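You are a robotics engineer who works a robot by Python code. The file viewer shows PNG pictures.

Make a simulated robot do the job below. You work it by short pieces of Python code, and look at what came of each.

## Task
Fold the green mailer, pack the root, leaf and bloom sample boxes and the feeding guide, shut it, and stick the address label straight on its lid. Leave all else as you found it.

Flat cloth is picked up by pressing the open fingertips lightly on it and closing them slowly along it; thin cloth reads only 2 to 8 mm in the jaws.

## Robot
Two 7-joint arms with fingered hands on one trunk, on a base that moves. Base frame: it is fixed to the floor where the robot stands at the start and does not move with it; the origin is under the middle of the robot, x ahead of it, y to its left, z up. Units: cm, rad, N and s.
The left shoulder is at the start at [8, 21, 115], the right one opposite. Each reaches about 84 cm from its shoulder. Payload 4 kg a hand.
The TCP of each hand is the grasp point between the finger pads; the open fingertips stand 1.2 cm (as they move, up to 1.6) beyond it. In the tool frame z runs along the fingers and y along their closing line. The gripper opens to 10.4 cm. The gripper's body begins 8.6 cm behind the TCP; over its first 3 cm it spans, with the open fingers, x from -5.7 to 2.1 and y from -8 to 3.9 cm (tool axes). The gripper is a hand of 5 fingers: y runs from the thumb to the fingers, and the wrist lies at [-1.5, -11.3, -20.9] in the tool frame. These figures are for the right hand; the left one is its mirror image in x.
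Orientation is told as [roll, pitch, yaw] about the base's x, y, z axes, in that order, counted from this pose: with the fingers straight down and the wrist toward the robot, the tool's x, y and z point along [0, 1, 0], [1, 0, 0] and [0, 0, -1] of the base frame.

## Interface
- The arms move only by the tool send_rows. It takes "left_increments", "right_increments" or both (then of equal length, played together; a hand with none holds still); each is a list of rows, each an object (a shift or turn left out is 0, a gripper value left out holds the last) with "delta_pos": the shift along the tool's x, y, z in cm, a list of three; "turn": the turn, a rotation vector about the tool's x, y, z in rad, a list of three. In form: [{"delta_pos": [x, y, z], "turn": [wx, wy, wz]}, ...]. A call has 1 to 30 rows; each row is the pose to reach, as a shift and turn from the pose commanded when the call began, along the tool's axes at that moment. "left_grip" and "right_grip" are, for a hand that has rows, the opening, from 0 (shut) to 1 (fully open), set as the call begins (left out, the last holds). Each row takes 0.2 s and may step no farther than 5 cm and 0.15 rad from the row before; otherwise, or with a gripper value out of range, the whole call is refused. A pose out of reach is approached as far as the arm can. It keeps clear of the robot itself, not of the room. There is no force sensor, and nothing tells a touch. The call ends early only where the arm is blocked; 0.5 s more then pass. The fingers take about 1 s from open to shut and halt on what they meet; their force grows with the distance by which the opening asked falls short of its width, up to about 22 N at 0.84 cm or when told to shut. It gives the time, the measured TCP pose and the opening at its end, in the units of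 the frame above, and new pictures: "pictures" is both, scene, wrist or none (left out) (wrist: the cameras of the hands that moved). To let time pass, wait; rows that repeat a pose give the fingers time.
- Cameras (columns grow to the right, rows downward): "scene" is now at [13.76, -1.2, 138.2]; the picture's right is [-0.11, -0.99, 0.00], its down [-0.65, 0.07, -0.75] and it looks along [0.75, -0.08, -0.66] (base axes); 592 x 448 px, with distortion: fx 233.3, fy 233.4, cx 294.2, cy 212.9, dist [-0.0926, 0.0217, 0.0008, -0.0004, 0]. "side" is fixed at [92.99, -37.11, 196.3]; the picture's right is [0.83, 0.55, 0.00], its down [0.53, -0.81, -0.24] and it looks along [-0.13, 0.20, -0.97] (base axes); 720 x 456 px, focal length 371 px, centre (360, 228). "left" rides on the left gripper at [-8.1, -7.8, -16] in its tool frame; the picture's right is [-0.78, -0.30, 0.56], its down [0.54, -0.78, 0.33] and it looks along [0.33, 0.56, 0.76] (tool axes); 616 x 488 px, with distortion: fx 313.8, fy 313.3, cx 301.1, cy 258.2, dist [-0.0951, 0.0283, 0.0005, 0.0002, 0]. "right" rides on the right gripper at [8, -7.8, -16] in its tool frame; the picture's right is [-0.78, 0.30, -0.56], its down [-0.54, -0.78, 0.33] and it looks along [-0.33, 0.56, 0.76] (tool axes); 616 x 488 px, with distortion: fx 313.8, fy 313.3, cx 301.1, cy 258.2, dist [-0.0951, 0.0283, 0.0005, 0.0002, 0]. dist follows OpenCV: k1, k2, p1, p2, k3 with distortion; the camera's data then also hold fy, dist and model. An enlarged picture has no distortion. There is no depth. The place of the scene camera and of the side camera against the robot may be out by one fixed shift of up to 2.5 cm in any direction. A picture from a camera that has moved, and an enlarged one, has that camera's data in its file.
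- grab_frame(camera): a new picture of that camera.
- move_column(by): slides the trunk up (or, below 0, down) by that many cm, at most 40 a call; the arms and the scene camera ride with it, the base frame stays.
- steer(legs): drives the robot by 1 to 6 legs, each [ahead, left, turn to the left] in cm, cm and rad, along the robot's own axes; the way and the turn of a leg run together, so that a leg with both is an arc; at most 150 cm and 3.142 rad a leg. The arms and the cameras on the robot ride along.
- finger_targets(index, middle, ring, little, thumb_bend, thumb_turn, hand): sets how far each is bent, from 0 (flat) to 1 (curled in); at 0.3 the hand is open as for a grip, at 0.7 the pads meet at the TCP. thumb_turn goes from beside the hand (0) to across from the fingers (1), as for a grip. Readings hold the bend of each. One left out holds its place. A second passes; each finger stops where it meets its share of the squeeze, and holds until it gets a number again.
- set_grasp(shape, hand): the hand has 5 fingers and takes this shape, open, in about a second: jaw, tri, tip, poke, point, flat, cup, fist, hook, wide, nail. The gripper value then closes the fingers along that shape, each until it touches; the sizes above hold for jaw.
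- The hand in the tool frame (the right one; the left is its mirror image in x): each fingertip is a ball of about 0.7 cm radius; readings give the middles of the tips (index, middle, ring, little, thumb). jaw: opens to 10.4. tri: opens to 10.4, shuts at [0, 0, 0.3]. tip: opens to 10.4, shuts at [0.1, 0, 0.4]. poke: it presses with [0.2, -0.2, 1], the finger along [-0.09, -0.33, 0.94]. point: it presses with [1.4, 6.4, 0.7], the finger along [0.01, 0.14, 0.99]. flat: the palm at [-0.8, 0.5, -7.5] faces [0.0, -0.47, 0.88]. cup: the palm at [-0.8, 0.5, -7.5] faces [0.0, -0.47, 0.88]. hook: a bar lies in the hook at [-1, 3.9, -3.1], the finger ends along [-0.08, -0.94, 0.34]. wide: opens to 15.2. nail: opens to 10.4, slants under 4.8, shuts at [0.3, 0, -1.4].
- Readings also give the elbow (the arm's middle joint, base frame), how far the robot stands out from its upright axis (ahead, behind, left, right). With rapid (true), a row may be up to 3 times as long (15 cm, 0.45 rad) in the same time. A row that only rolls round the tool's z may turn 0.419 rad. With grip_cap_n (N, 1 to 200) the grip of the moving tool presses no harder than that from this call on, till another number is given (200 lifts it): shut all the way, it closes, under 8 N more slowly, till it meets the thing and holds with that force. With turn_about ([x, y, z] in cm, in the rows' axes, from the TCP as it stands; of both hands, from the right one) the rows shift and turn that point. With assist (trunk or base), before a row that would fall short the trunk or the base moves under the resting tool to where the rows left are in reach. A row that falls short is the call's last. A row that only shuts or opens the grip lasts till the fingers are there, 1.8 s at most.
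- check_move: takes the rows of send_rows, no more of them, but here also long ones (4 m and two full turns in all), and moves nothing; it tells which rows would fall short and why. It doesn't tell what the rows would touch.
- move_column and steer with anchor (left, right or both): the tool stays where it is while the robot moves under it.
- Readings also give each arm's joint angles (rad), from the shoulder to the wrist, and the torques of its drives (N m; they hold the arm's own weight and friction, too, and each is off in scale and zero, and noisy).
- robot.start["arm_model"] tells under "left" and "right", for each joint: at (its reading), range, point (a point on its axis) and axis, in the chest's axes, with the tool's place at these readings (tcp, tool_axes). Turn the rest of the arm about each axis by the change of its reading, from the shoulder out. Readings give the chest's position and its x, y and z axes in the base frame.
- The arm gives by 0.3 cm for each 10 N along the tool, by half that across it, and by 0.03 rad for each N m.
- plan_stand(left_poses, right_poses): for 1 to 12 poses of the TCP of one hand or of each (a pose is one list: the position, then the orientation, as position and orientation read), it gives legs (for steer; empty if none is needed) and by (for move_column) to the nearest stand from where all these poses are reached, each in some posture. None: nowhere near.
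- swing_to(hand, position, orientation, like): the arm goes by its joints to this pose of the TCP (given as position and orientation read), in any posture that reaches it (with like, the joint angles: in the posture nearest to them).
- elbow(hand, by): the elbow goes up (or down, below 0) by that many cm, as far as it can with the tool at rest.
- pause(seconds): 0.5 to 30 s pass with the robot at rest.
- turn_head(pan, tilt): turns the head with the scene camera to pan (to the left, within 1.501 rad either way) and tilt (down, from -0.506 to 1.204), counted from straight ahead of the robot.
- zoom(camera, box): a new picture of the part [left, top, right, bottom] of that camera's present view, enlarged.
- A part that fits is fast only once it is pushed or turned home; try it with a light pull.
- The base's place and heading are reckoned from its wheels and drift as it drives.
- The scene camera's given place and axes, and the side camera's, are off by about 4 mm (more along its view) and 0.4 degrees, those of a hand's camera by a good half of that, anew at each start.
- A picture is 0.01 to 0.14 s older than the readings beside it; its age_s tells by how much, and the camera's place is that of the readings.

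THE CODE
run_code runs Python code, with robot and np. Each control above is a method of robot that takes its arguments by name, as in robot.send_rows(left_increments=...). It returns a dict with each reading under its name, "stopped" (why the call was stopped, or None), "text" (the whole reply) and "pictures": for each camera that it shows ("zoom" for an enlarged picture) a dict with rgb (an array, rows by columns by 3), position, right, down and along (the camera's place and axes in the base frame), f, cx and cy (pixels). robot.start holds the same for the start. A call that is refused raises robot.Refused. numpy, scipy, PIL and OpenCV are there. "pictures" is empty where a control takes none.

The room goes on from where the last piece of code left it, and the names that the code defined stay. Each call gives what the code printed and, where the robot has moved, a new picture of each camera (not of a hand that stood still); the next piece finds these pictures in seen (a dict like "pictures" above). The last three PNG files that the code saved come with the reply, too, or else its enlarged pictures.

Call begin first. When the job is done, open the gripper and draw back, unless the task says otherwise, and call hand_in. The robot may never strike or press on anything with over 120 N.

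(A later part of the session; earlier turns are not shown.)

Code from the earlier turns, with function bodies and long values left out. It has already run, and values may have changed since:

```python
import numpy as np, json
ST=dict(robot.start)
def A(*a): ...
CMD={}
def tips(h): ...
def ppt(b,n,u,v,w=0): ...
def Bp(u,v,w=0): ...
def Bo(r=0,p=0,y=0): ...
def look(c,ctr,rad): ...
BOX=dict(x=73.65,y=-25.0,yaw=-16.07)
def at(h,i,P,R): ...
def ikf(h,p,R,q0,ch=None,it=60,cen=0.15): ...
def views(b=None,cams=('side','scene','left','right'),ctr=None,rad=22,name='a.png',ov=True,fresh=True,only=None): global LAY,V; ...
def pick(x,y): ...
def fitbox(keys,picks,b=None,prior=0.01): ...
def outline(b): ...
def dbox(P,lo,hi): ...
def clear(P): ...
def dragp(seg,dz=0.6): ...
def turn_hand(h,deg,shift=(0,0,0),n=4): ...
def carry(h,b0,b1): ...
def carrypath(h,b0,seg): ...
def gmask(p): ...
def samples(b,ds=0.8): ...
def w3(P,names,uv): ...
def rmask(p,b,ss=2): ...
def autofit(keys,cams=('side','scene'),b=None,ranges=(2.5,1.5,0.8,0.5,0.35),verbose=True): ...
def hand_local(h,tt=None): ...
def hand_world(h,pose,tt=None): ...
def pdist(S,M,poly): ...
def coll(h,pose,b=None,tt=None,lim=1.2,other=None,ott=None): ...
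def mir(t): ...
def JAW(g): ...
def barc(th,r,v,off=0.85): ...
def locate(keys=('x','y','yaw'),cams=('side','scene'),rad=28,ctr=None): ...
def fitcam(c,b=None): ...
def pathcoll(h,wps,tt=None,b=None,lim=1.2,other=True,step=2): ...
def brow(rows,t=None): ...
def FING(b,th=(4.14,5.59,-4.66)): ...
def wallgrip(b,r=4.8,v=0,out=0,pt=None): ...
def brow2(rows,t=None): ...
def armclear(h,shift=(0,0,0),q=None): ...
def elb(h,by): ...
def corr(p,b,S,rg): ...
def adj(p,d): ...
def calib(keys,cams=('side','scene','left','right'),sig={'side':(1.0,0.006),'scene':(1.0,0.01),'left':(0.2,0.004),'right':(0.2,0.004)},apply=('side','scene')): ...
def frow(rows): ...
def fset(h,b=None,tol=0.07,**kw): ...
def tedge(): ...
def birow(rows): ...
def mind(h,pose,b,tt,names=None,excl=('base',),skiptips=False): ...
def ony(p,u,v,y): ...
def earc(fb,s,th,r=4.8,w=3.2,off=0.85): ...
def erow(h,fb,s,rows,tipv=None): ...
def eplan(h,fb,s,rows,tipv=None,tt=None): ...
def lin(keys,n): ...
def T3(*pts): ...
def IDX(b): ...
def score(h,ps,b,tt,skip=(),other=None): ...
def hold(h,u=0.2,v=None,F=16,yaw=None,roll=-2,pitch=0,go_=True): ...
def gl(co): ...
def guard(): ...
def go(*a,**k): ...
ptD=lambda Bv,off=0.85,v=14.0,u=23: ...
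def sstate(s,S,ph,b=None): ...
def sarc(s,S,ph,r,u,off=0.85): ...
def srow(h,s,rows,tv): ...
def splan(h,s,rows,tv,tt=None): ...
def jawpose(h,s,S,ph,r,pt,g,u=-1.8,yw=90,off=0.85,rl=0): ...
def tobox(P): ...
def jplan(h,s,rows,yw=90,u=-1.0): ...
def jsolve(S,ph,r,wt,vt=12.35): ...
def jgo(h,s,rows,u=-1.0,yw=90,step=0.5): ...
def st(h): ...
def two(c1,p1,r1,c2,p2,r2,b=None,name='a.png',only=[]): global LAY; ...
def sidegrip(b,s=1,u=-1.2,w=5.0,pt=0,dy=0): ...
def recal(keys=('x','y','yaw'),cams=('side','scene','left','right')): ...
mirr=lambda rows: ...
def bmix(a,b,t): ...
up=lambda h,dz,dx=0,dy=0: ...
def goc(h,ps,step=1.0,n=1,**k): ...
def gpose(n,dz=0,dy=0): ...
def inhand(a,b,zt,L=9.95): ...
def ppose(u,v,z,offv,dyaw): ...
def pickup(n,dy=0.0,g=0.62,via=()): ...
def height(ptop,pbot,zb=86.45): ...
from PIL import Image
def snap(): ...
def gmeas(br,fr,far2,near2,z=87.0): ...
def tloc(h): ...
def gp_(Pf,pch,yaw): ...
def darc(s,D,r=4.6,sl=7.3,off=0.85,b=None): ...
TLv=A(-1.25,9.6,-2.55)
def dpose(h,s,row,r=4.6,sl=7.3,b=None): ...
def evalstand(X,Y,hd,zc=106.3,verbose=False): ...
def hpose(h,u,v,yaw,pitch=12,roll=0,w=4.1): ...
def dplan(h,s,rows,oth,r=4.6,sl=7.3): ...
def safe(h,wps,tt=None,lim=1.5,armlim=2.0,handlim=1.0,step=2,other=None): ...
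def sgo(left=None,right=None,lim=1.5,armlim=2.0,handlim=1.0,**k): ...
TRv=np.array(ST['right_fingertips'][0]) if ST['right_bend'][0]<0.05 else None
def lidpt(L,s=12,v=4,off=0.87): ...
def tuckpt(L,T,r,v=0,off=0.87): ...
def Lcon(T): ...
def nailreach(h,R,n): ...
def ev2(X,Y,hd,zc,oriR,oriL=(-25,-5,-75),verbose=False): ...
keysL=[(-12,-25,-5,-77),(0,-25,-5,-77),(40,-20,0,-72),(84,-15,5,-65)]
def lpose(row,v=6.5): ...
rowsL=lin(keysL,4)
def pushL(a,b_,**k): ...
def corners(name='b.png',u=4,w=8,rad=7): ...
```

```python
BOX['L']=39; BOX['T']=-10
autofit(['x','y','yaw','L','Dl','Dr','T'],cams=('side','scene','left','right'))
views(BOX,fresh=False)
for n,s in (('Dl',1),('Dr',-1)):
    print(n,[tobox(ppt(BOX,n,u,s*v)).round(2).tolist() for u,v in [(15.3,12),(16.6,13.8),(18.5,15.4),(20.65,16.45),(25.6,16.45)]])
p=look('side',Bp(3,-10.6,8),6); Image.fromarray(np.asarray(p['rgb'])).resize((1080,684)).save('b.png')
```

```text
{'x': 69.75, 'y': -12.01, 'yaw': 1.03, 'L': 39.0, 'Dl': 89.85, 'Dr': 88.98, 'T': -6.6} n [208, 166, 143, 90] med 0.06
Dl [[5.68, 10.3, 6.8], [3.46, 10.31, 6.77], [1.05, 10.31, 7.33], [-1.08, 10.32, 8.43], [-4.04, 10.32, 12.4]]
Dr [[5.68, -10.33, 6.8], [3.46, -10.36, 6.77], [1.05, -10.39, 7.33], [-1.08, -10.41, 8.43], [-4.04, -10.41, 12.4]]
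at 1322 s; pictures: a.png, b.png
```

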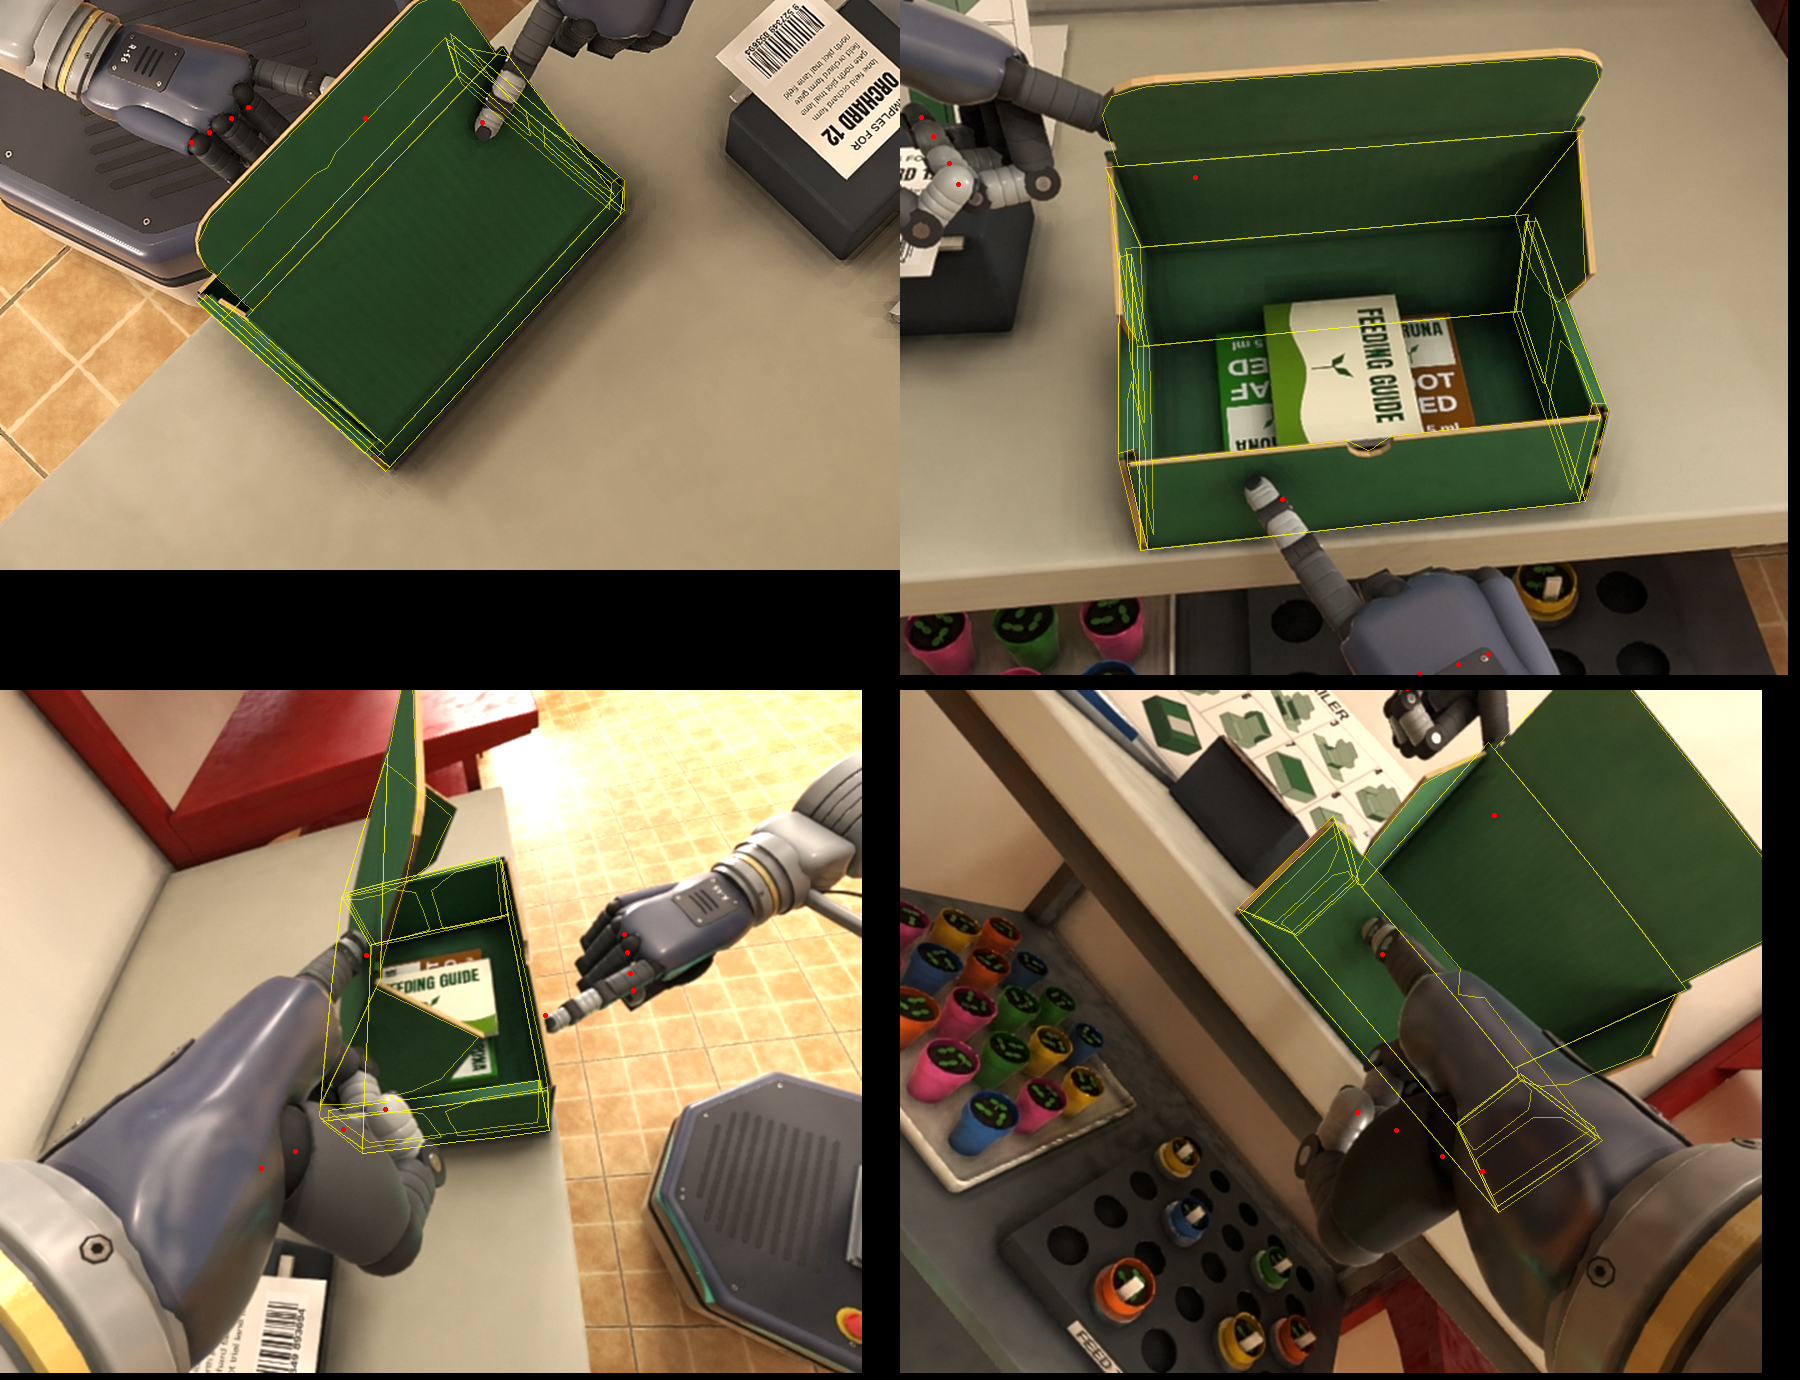

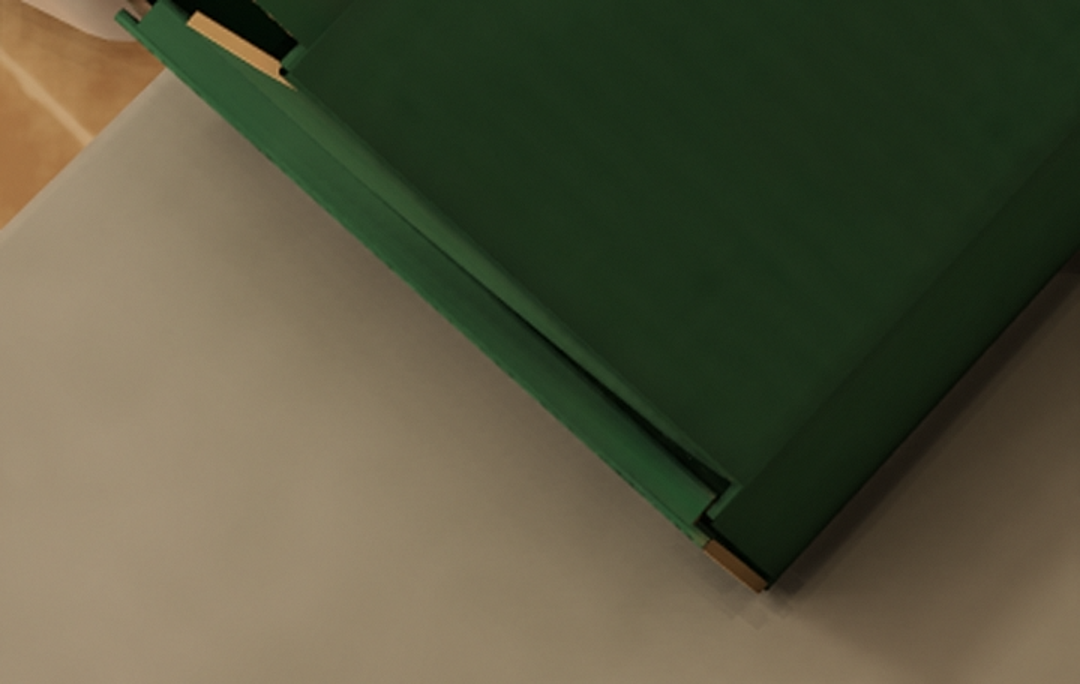

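```python
print(ST['right_fingertips'][0],ST['left_fingertips'][0], tobox(CMD['right'][0]+CMD['right'][1]@A(*TRv)))
R_=Bo(-12,-36,30)
w=[at('right',TRv,Bp(-8.9,4.3,4.3),R_),at('right',TRv,Bp(-8.9,7.3,4.3),R_),at('right',TRv,Bp(-8.3,7.3,4.3),R_)]
pathcoll('right',w); sgo(right=w,step=1.0)
pushL(44,56)
print(tobox(tips('left')[0]),tobox(tips('right')[0]))
views(BOX,rad=18)
BOX['L']=52
autofit(['x','y','yaw','L','Dl','Dr','T'],cams=('side','scene','left','right'))
views(BOX,fresh=False); corners(u=0,w=7)
```

```text
[0.78, 9.48, -2.41] [-0.92, 9.4, -2.17] [-8.17  4.29  4.3 ]
  0 [ 56.01 -12.51  83.16] F-indexT 0.7
  3 [56.56 -9.5  83.16] F-indexT 0.1; F-index2 0.9
right pos [56.48 -9.44 83.37] rpy [-12.1 -36.2  31.3] err [-0.08  0.06  0.21] aerr 0.3 gap 8.58 elbow [  9. -23.  82.] q [ 0.97 -0.12 -1.72  1.88  0.17 -0.62 -0.46]
left pos [64.94  3.74 98.69] rpy [-18.3   1.5 -68.5] err [-0.11  0.13  0.13] aerr 0.4 gap 8.24 elbow [ 48.  34. 104.] q [ 1.42  1.32 -1.08  1.67  1.89 -1.61 -0.28]
[-1.06  7.11 14.46] [-8.29  7.45  4.49]
{'x': 69.93, 'y': -12.12, 'yaw': 1.14, 'L': 53.33, 'Dl': 91.01, 'Dr': 90.03, 'T': -2.59} n [211, 116, 149, 35] med 0.05
at 1326 s; pictures: scene, right, left, side, a.png, b.png
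```

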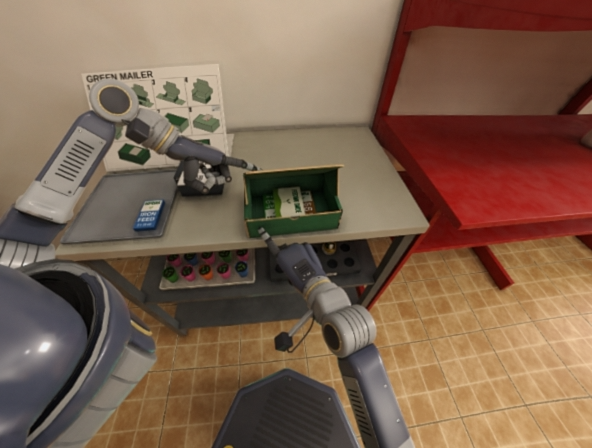

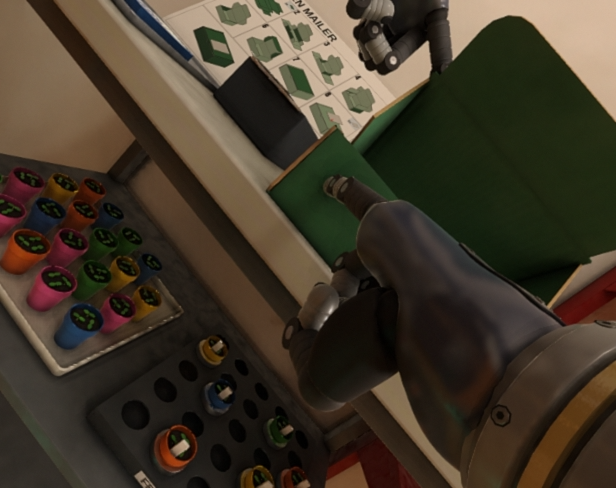

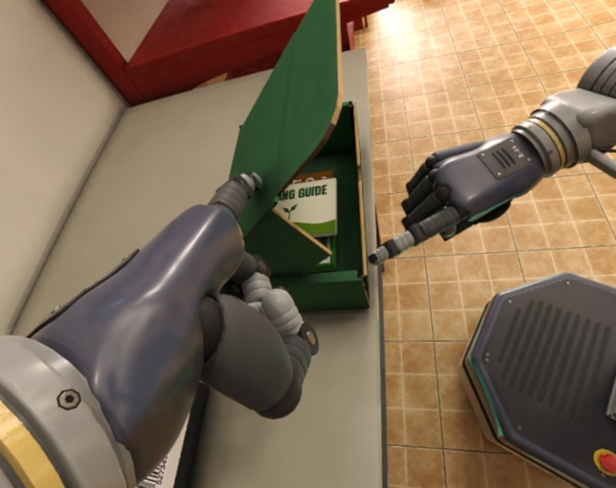

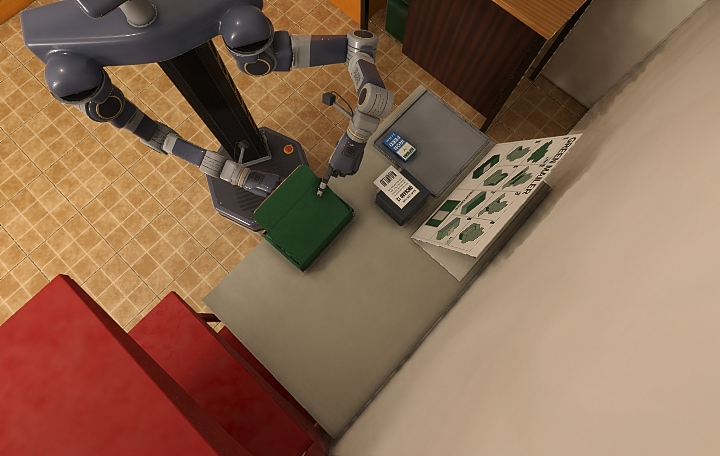

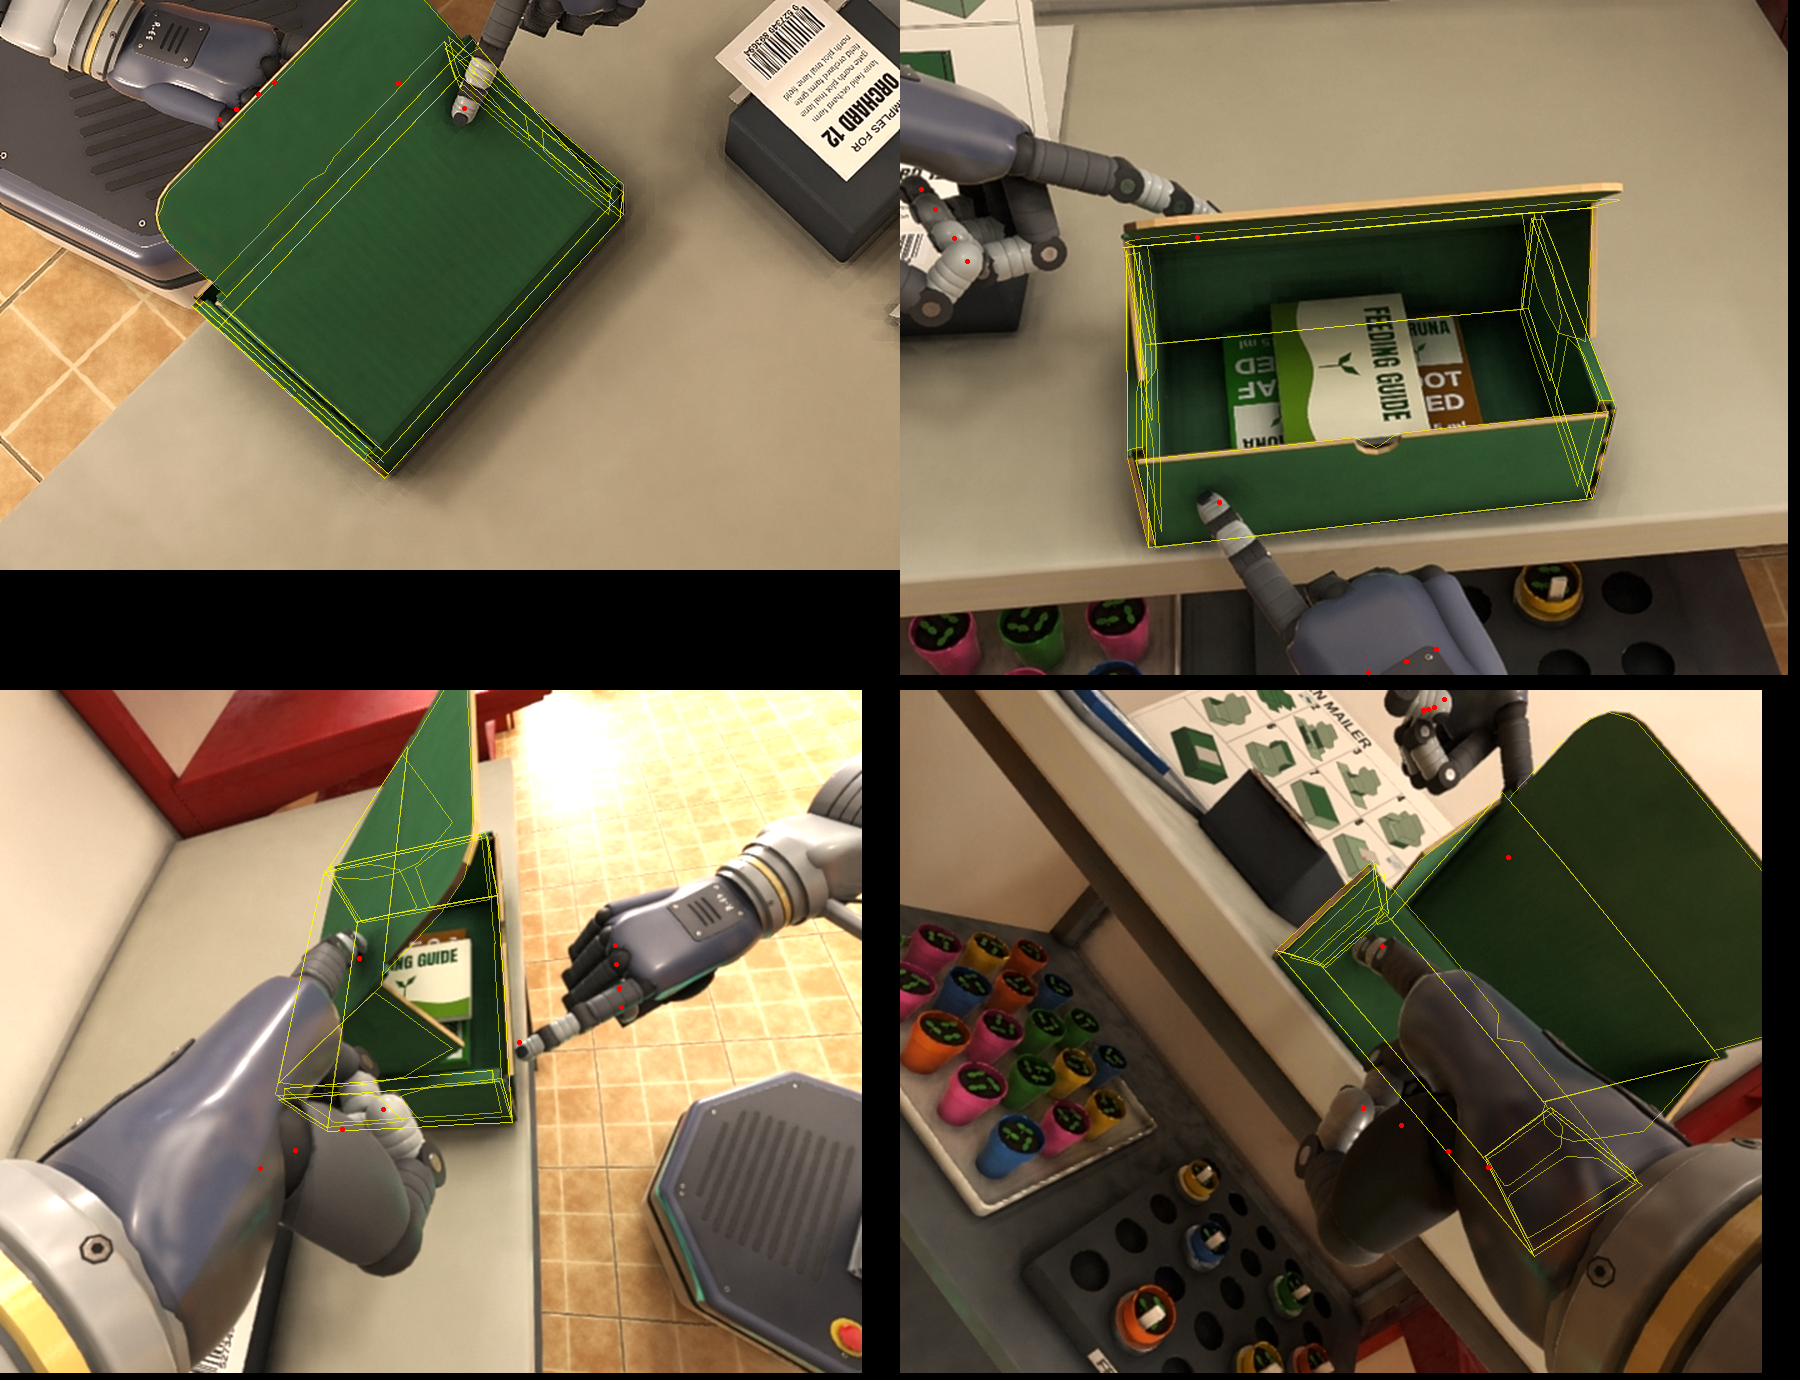

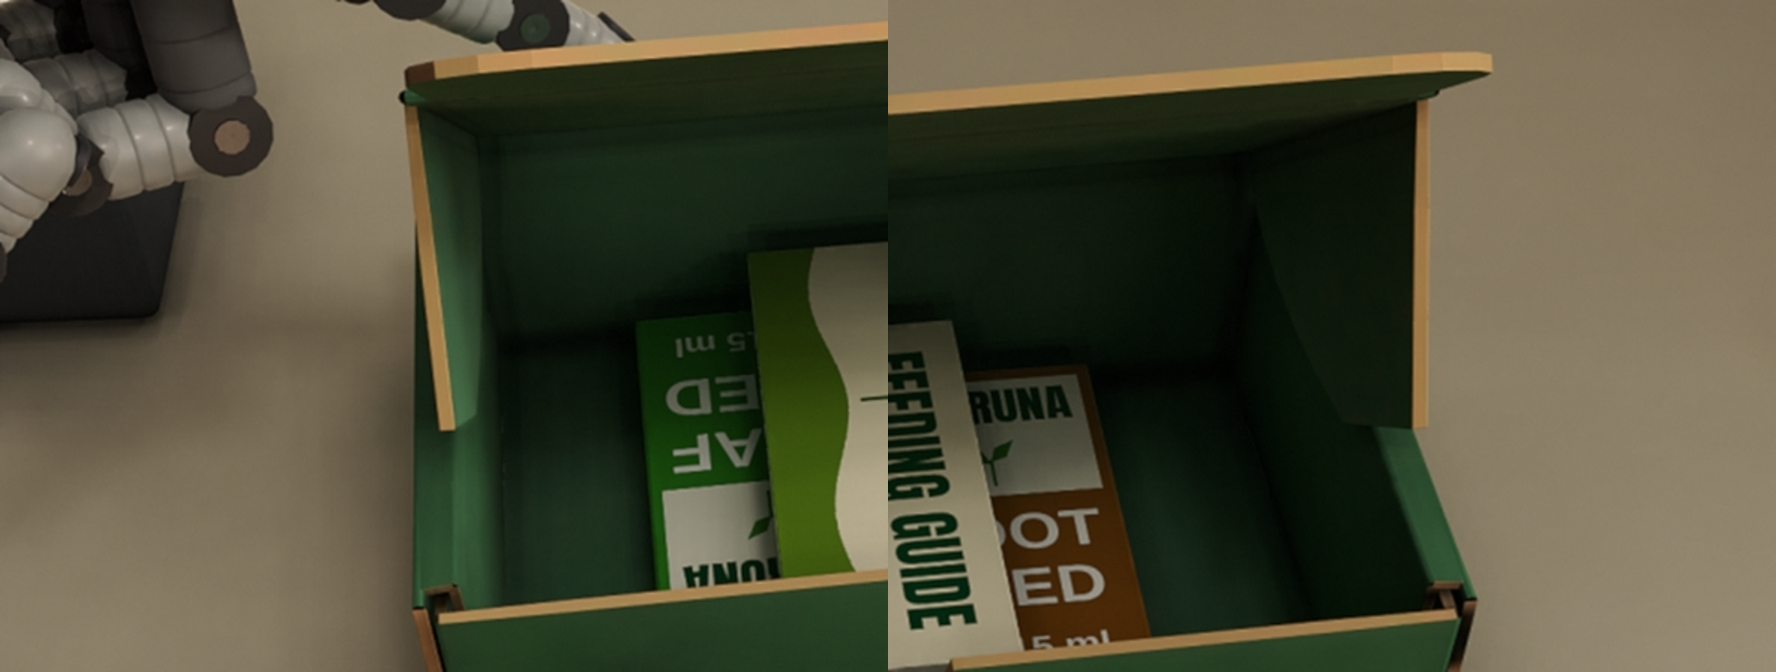

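```python
for L in (70,78,84,88):
    print(L,coll('right',CMD['right'],dict(BOX,L=L,T=0),lim=2.5))
```

```text
70 F-indexT 0.3; F-index2 1.1
78 F-indexT 0.3; F-index2 1.1
84 F-indexT 0.3; F-index2 1.1
88 F-indexT 0.3; F-index2 1.1; T-index2 2.5
at 1326 s; pictures: none, as the robot has not moved
```

```python
pushL(60,84)
print(tobox(tips('left')[0]),tobox(tips('right')[0]))
views(BOX,rad=18)
BOX['L']=81
autofit(['x','y','yaw','L','T'],cams=('side','scene','left','right'))
views(BOX,fresh=False)
```

```text
left pos [62.29  3.13 94.13] rpy [-15.3   4.5 -63.7] err [-0.12 -0.22  0.17] aerr 0.6 gap 8.72 elbow [ 46.  35. 101.] q [ 1.51  1.23 -1.18  1.87  1.72 -1.54 -0.17]
[-3.87  5.89  9.99] [-8.43  7.53  4.45]
{'x': 69.93, 'y': -12.14, 'yaw': 1.09, 'L': 85.69, 'T': -1.89} n [186, 180, 75, 30] med 0.03
at 1328 s; pictures: scene, left, side, a.png
```

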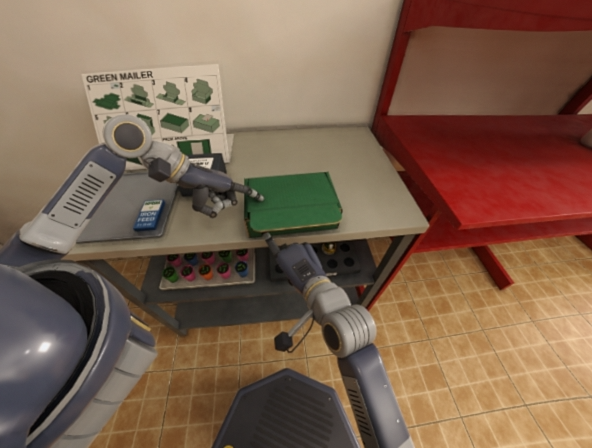

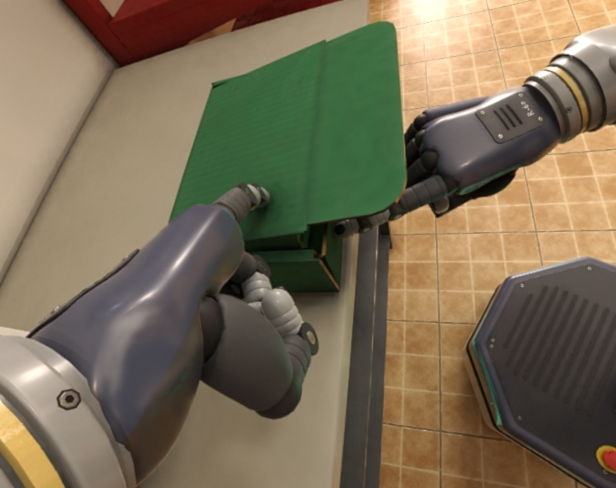

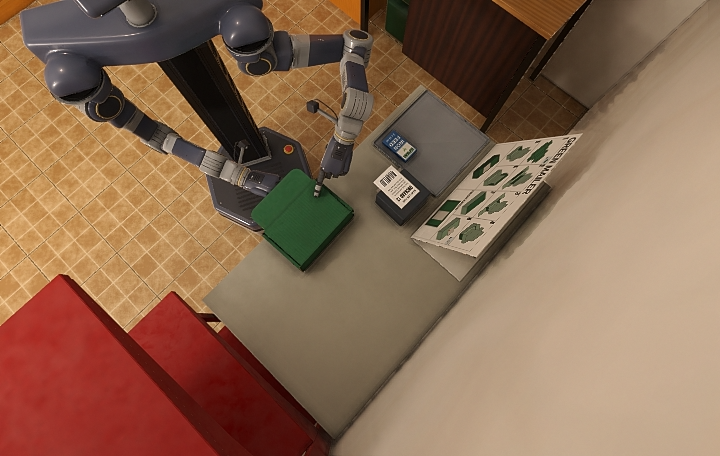

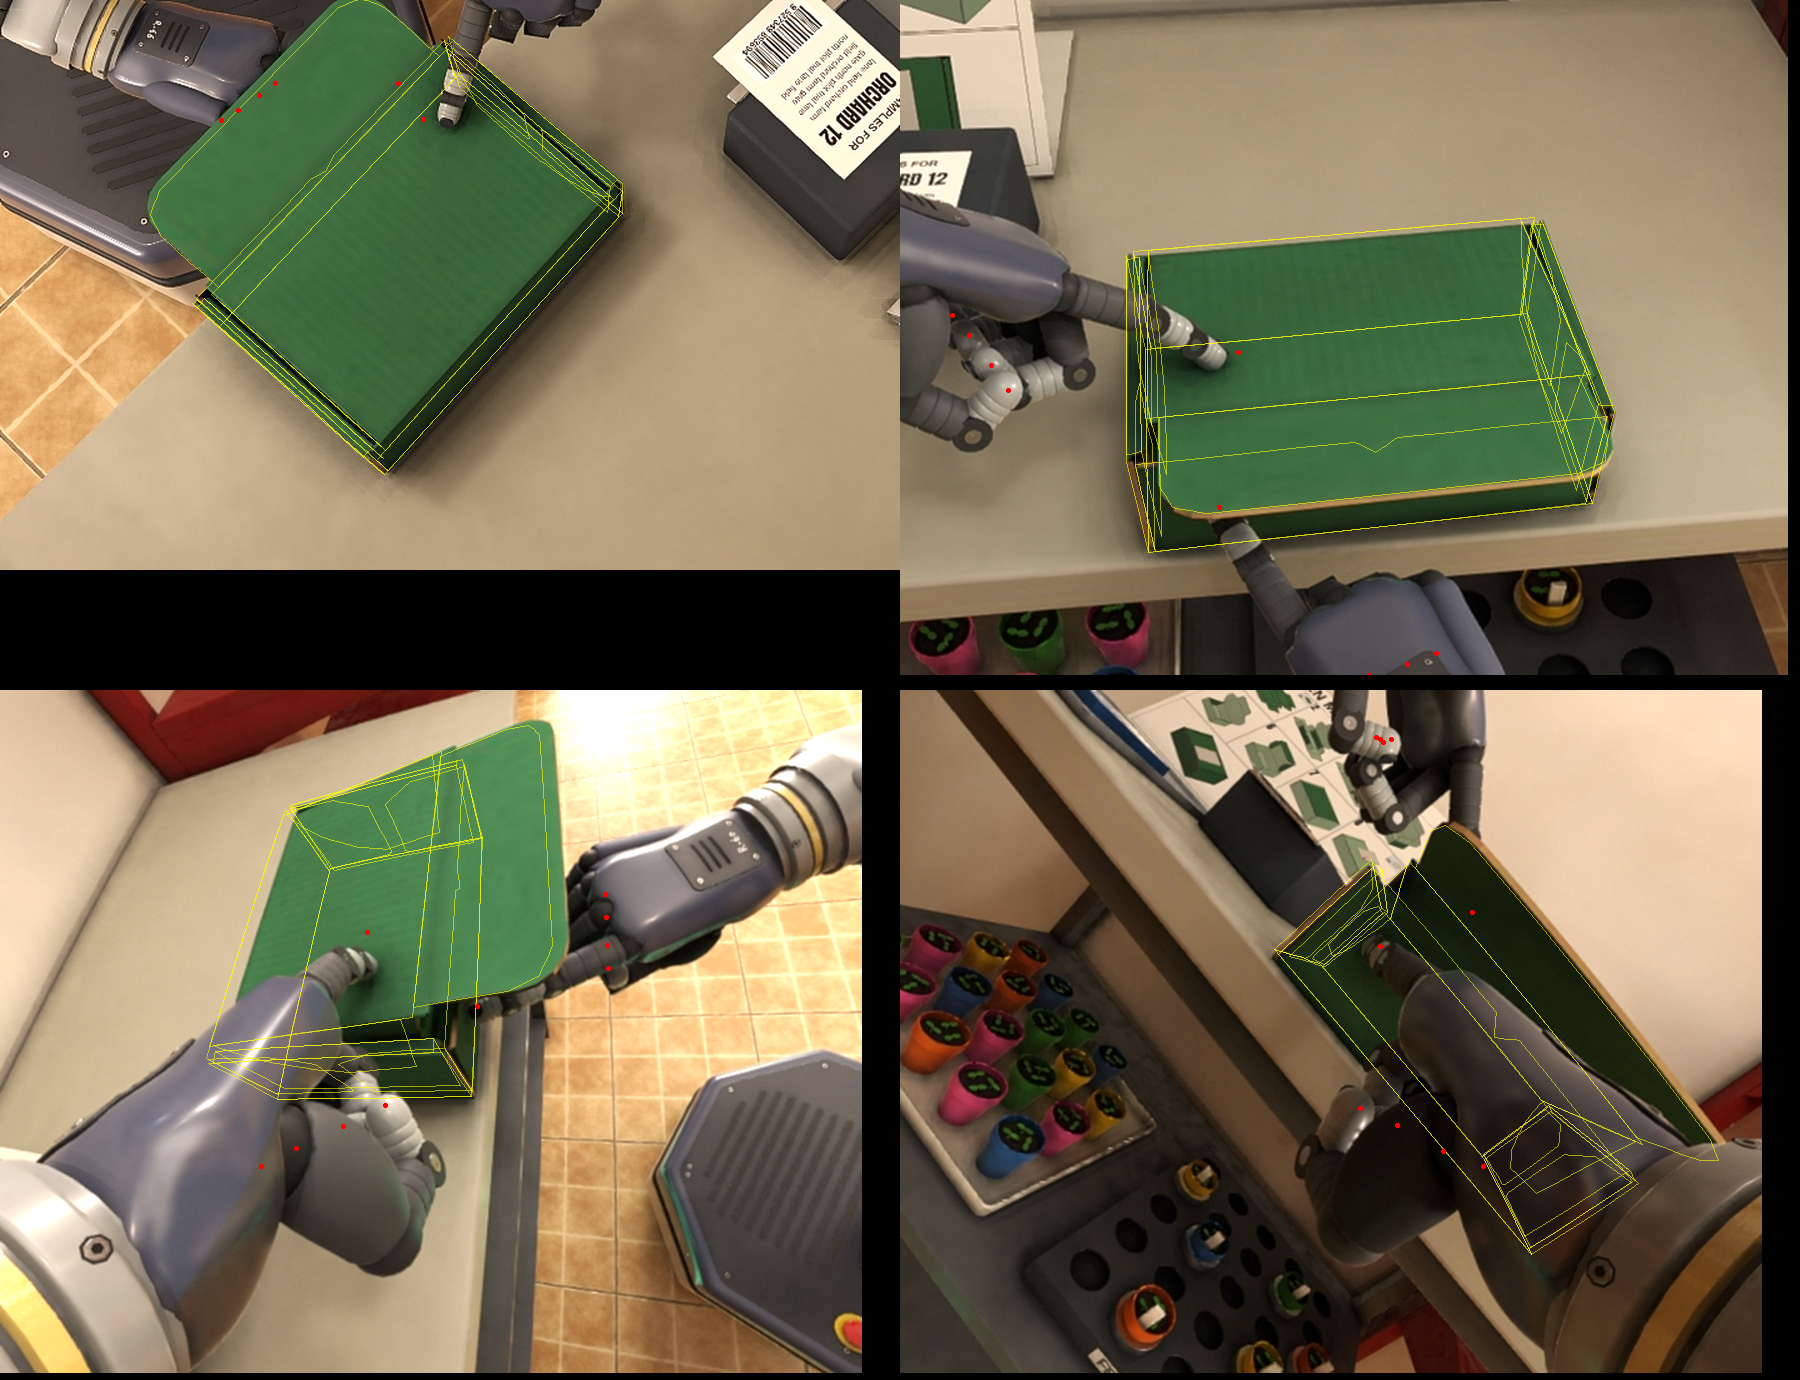

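```python
rr=[r for r in rowsL if 44<=r[0]<=80][::-1]
sgo(left=[lpose(r)[0] for r in rr],step=1.0)
p,R=CMD['right']; sgo(right=(p+A(-4,-2,0),R),step=1.5)
views(BOX,rad=18)
for L0 in (55,62,70):
    bb=dict(BOX,L=L0); autofit(['L','T'],cams=('side','scene','left','right'),b=bb)
```

```text
left pos [ 67.2    3.59 100.03] rpy [-19.8   0.6 -70. ] err [ 0.04  0.05 -0.1 ] aerr 0.4 gap 8.53 elbow [ 50.  33. 105.] q [ 1.35  1.37 -1.05  1.54  1.93 -1.65 -0.33]
right pos [ 52.57 -11.46  83.32] rpy [-11.9 -36.   30.8] err [0.01 0.04 0.16] aerr 0.2 gap 8.75 elbow [  9. -36.  84.] q [ 1.09  0.31 -2.1   2.01 -0.12 -0.59  0.23]
{'L': 58.33, 'T': 4.13} n [211, 198, 147, 38] med 0.06
{'L': 58.37, 'T': 4.16} n [211, 197, 146, 38] med 0.06
{'L': 58.4, 'T': 4.09} n [210, 197, 147, 38] med 0.05
at 1332 s; pictures: scene, right, left, side, a.png
```

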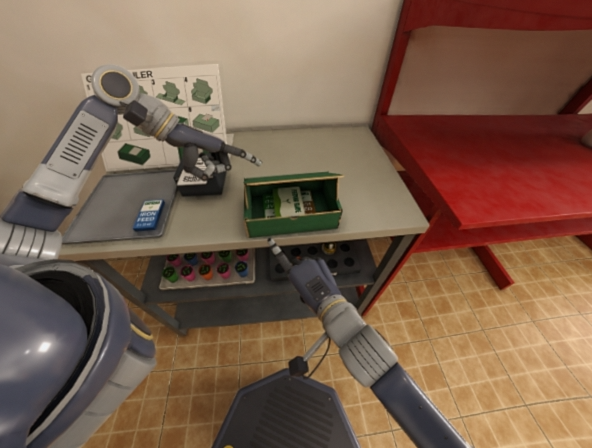

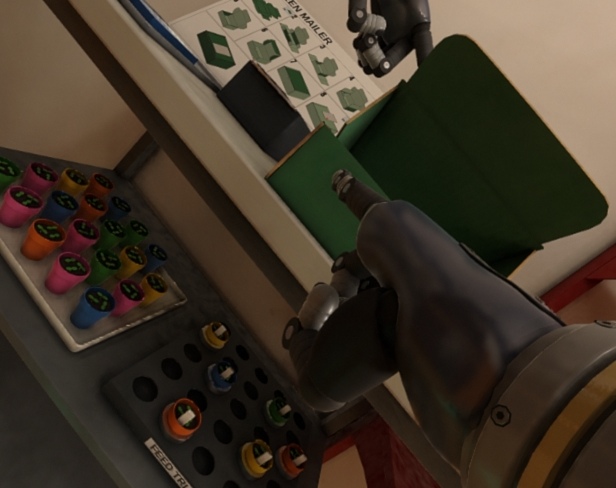

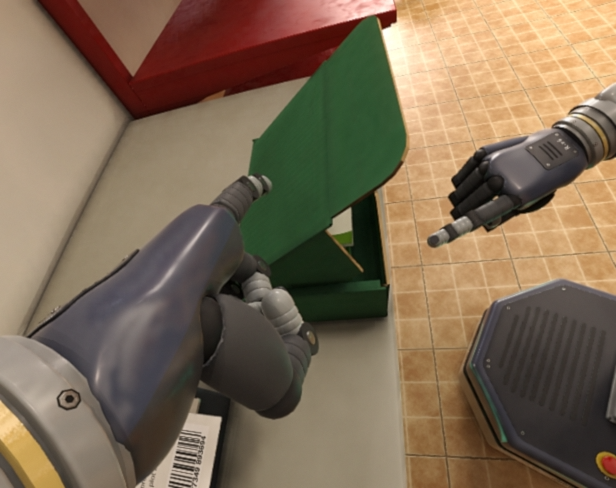

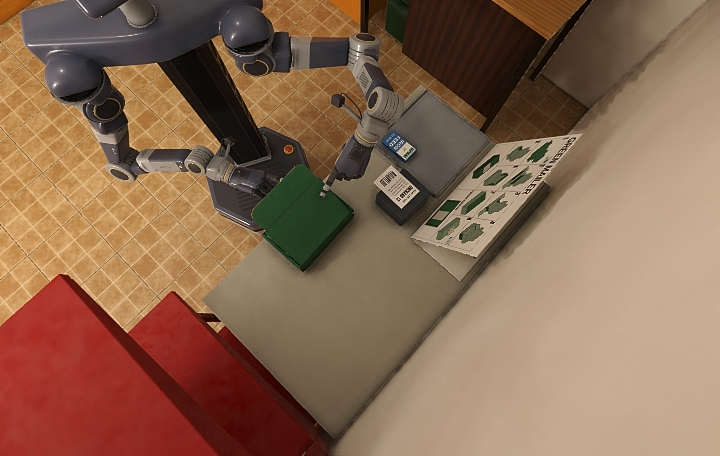

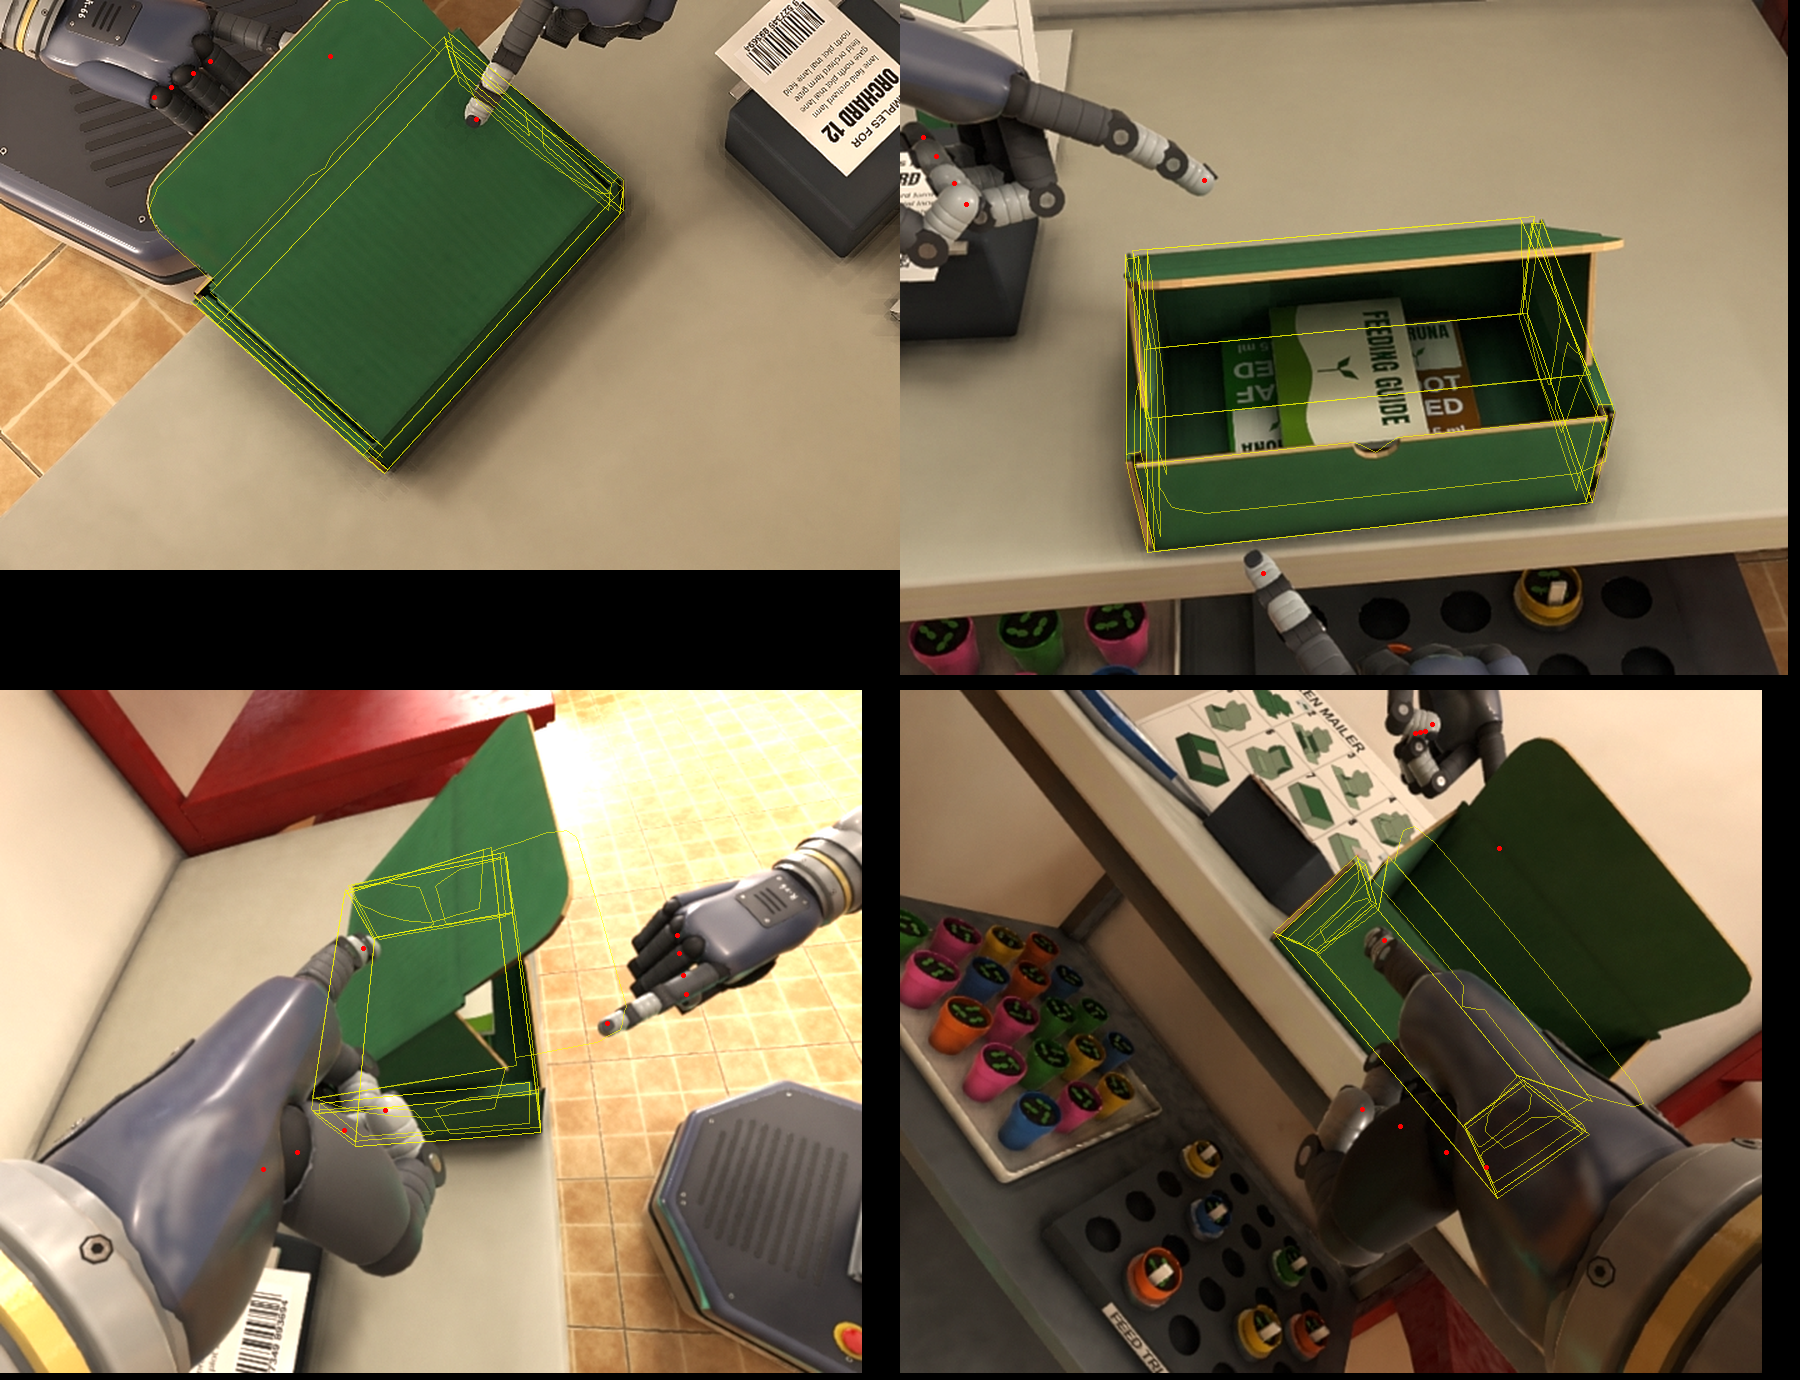

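```python
BOX['L']=58.4; BOX['T']=3
for ori in [(-25,5,-75),(-25,15,-75),(-25,15,-65),(-15,20,-60),(-30,25,-70)]:
  for v in (0,2):
    ps=at('left',TLv,Bp(8.5,v,4.8),Bo(*ori))
    q,e,m,el=ikf('left',ps[0],ps[1],np.array(ST['left_joint angles']),it=80)
    print(ori,v,ps[0],coll('left',ps,lim=1.5),'| q',q.round(2),'e',np.round(e,2),'m',np.round(m,2))
```

```text
(-25, 5, -75) 0 [75.76 -2.54 89.11] B-thumbT -0.4; B-middle2 -0.5; L-thumbT -0.4; L-thumb2 0.0; EBl-thumbT 0.5; EBl-thumb2 -0.7; Dl-thumbT -0.3; Dl-thumb2 -0.5; Sl-thumbT 0.8; Sl-thumb2 -0.7; Jl-thumbT 0.2; Jl-thumb2 -0.2; Il-thumbT 0.2; Il-thumb2 -0.6 | q [ 0.98  1.35 -1.31  0.99  1.91 -1.52 -0.63] e 0.0 m 0.49
(-25, 5, -75) 2 [75.72 -0.54 89.11] B-thumbT -0.0; B-middle2 -0.2; L-thumbT 0.7; L-index2 0.8; EBl-thumbT -0.1; EBl-middle2 -0.2; Dl-thumbT 0.7; Dl-thumb2 1.4; Sl-thumbT -0.5; Sl-middle2 -0.2; Jl-thumbT -0.4; Jl-thumb2 0.3; Il-thumbT 0.2; Il-middle2 0.5; HOLDER-thumb1 2.5 | q [ 1.02  1.36 -1.32  0.99  1.93 -1.53 -0.66] e 0.0 m 0.47
(-25, 15, -75) 0 [75.71 -2.35 90.84] B-indexT 0.3; B-middle2 -0.5; L-thumbT 0.2; L-middle2 -0.2; EBl-middleT 1.5; EBl-thumb2 0.6; Dl-thumbT 0.6; Dl-thumb2 -0.1; Sl-thumb2 0.3; Jl-thumbT 1.2; Jl-thumb2 0.3; Il-thumbT 1.2; Il-thumb2 0.3 | q [ 0.89  1.47 -1.39  0.93  1.92 -1.59 -0.53] e 0.0 m 0.42
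(-25, 15, -75) 2 [75.67 -0.35 90.84] B-indexT 0.3; B-middle2 -0.3; L-thumbT 0.6; L-middle2 0.3; EBl-thumbT 0.9; EBl-middle2 -0.3; Dl-thumbT 0.6; Dl-middle2 0.5; Sl-thumbT 0.6; Sl-middle2 -0.2; Jl-thumbT 0.6; Jl-middle2 0.4; Il-thumbT 0.7; Il-middle2 0.4 | q [ 0.94  1.48 -1.41  0.94  1.94 -1.6  -0.56] e 0.0 m 0.41
(-25, 15, -65) 0 [74.08 -2.97 90.84] B-indexT 0.3; B-middle1 -0.9; L-thumbT -0.7; L-middle2 -0.8; EBl-middleT 1.2; EBl-ring2 -0.4; Dl-middleT 0.1; Dl-thumb2 -0.8; Sl-middleT 1.3; Sl-ring2 0.1; Jl-middleT 0.7; Jl-ring2 0.1; Il-middleT 0.7; Il-ring2 -0.0 | q [ 1.    1.42 -1.35  1.13  1.85 -1.5  -0.28] e 0.0 m 0.51
(-25, 15, -65) 2 [74.04 -0.97 90.84] B-indexT 0.3; B-middle1 -0.9; L-thumbT -0.2; L-middle1 -0.5; EBl-middleT 0.8; EBl-middle2 -0.7; Dl-thumbT -0.2; Dl-middle2 -0.4; Sl-middleT 0.5; Sl-middle2 -0.8; Jl-middleT 0.5; Jl-middle2 -0.8; Il-thumbT 0.5; Il-middle2 -0.9 | q [ 1.04  1.43 -1.37  1.14  1.87 -1.51 -0.32] e 0.0 m 0.5
(-15, 20, -60) 0 [73.75 -3.15 91.76] B-indexT 0.3; B-ring2 -0.4; L-thumbT -0.3; L-middle2 -0.9; EBl-ring2 0.6; Dl-middleT 1.1; Dl-thumb2 -0.9; Sl-ring2 0.7; Jl-ring2 0.2; Il-ring2 0.2 | q [ 0.99  1.49 -1.38  1.26  1.72 -1.48 -0.12] e 0.0 m 0.53
(-15, 20, -60) 2 [73.71 -1.15 91.76] B-indexT 0.3; B-ring2 -0.4; L-thumbT -0.3; L-middle1 -0.7; EBl-middle2 -0.3; Dl-thumbT -0.3; Dl-middle2 -0.9; Sl-middle2 -0.3; Jl-middle2 -0.7; Il-middle2 -0.6 | q [ 1.04  1.49 -1.39  1.28  1.73 -1.49 -0.15] e 0.0 m 0.52
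(-30, 25, -70) 0 [74.69 -2.81 92.59] B-indexT 0.3; B-middle2 -0.6; L-thumbT 1.2; L-middle2 -0.6; EBl-ring2 0.9; Dl-middle2 0.3; Sl-ring2 1.1; Jl-middle2 0.8; Il-middle2 0.8 | q [ 0.82  1.55 -1.47  0.86  1.98 -1.67 -0.34] e 0.0 m 0.34
(-30, 25, -70) 2 [74.65 -0.81 92.59] B-indexT 0.3; B-middle2 -0.6; L-thumbT 1.2; L-middle2 -0.6; EBl-middle2 -0.0; Dl-thumbT 1.2; Dl-middle2 -0.6; Sl-middle2 -0.2; Jl-middle2 -0.3; Il-middle2 -0.2 | q [ 0.87  1.55 -1.48  0.87  1.99 -1.68 -0.37] e 0.0 m 0.33
at 1332 s; pictures: none, as the robot has not moved
```

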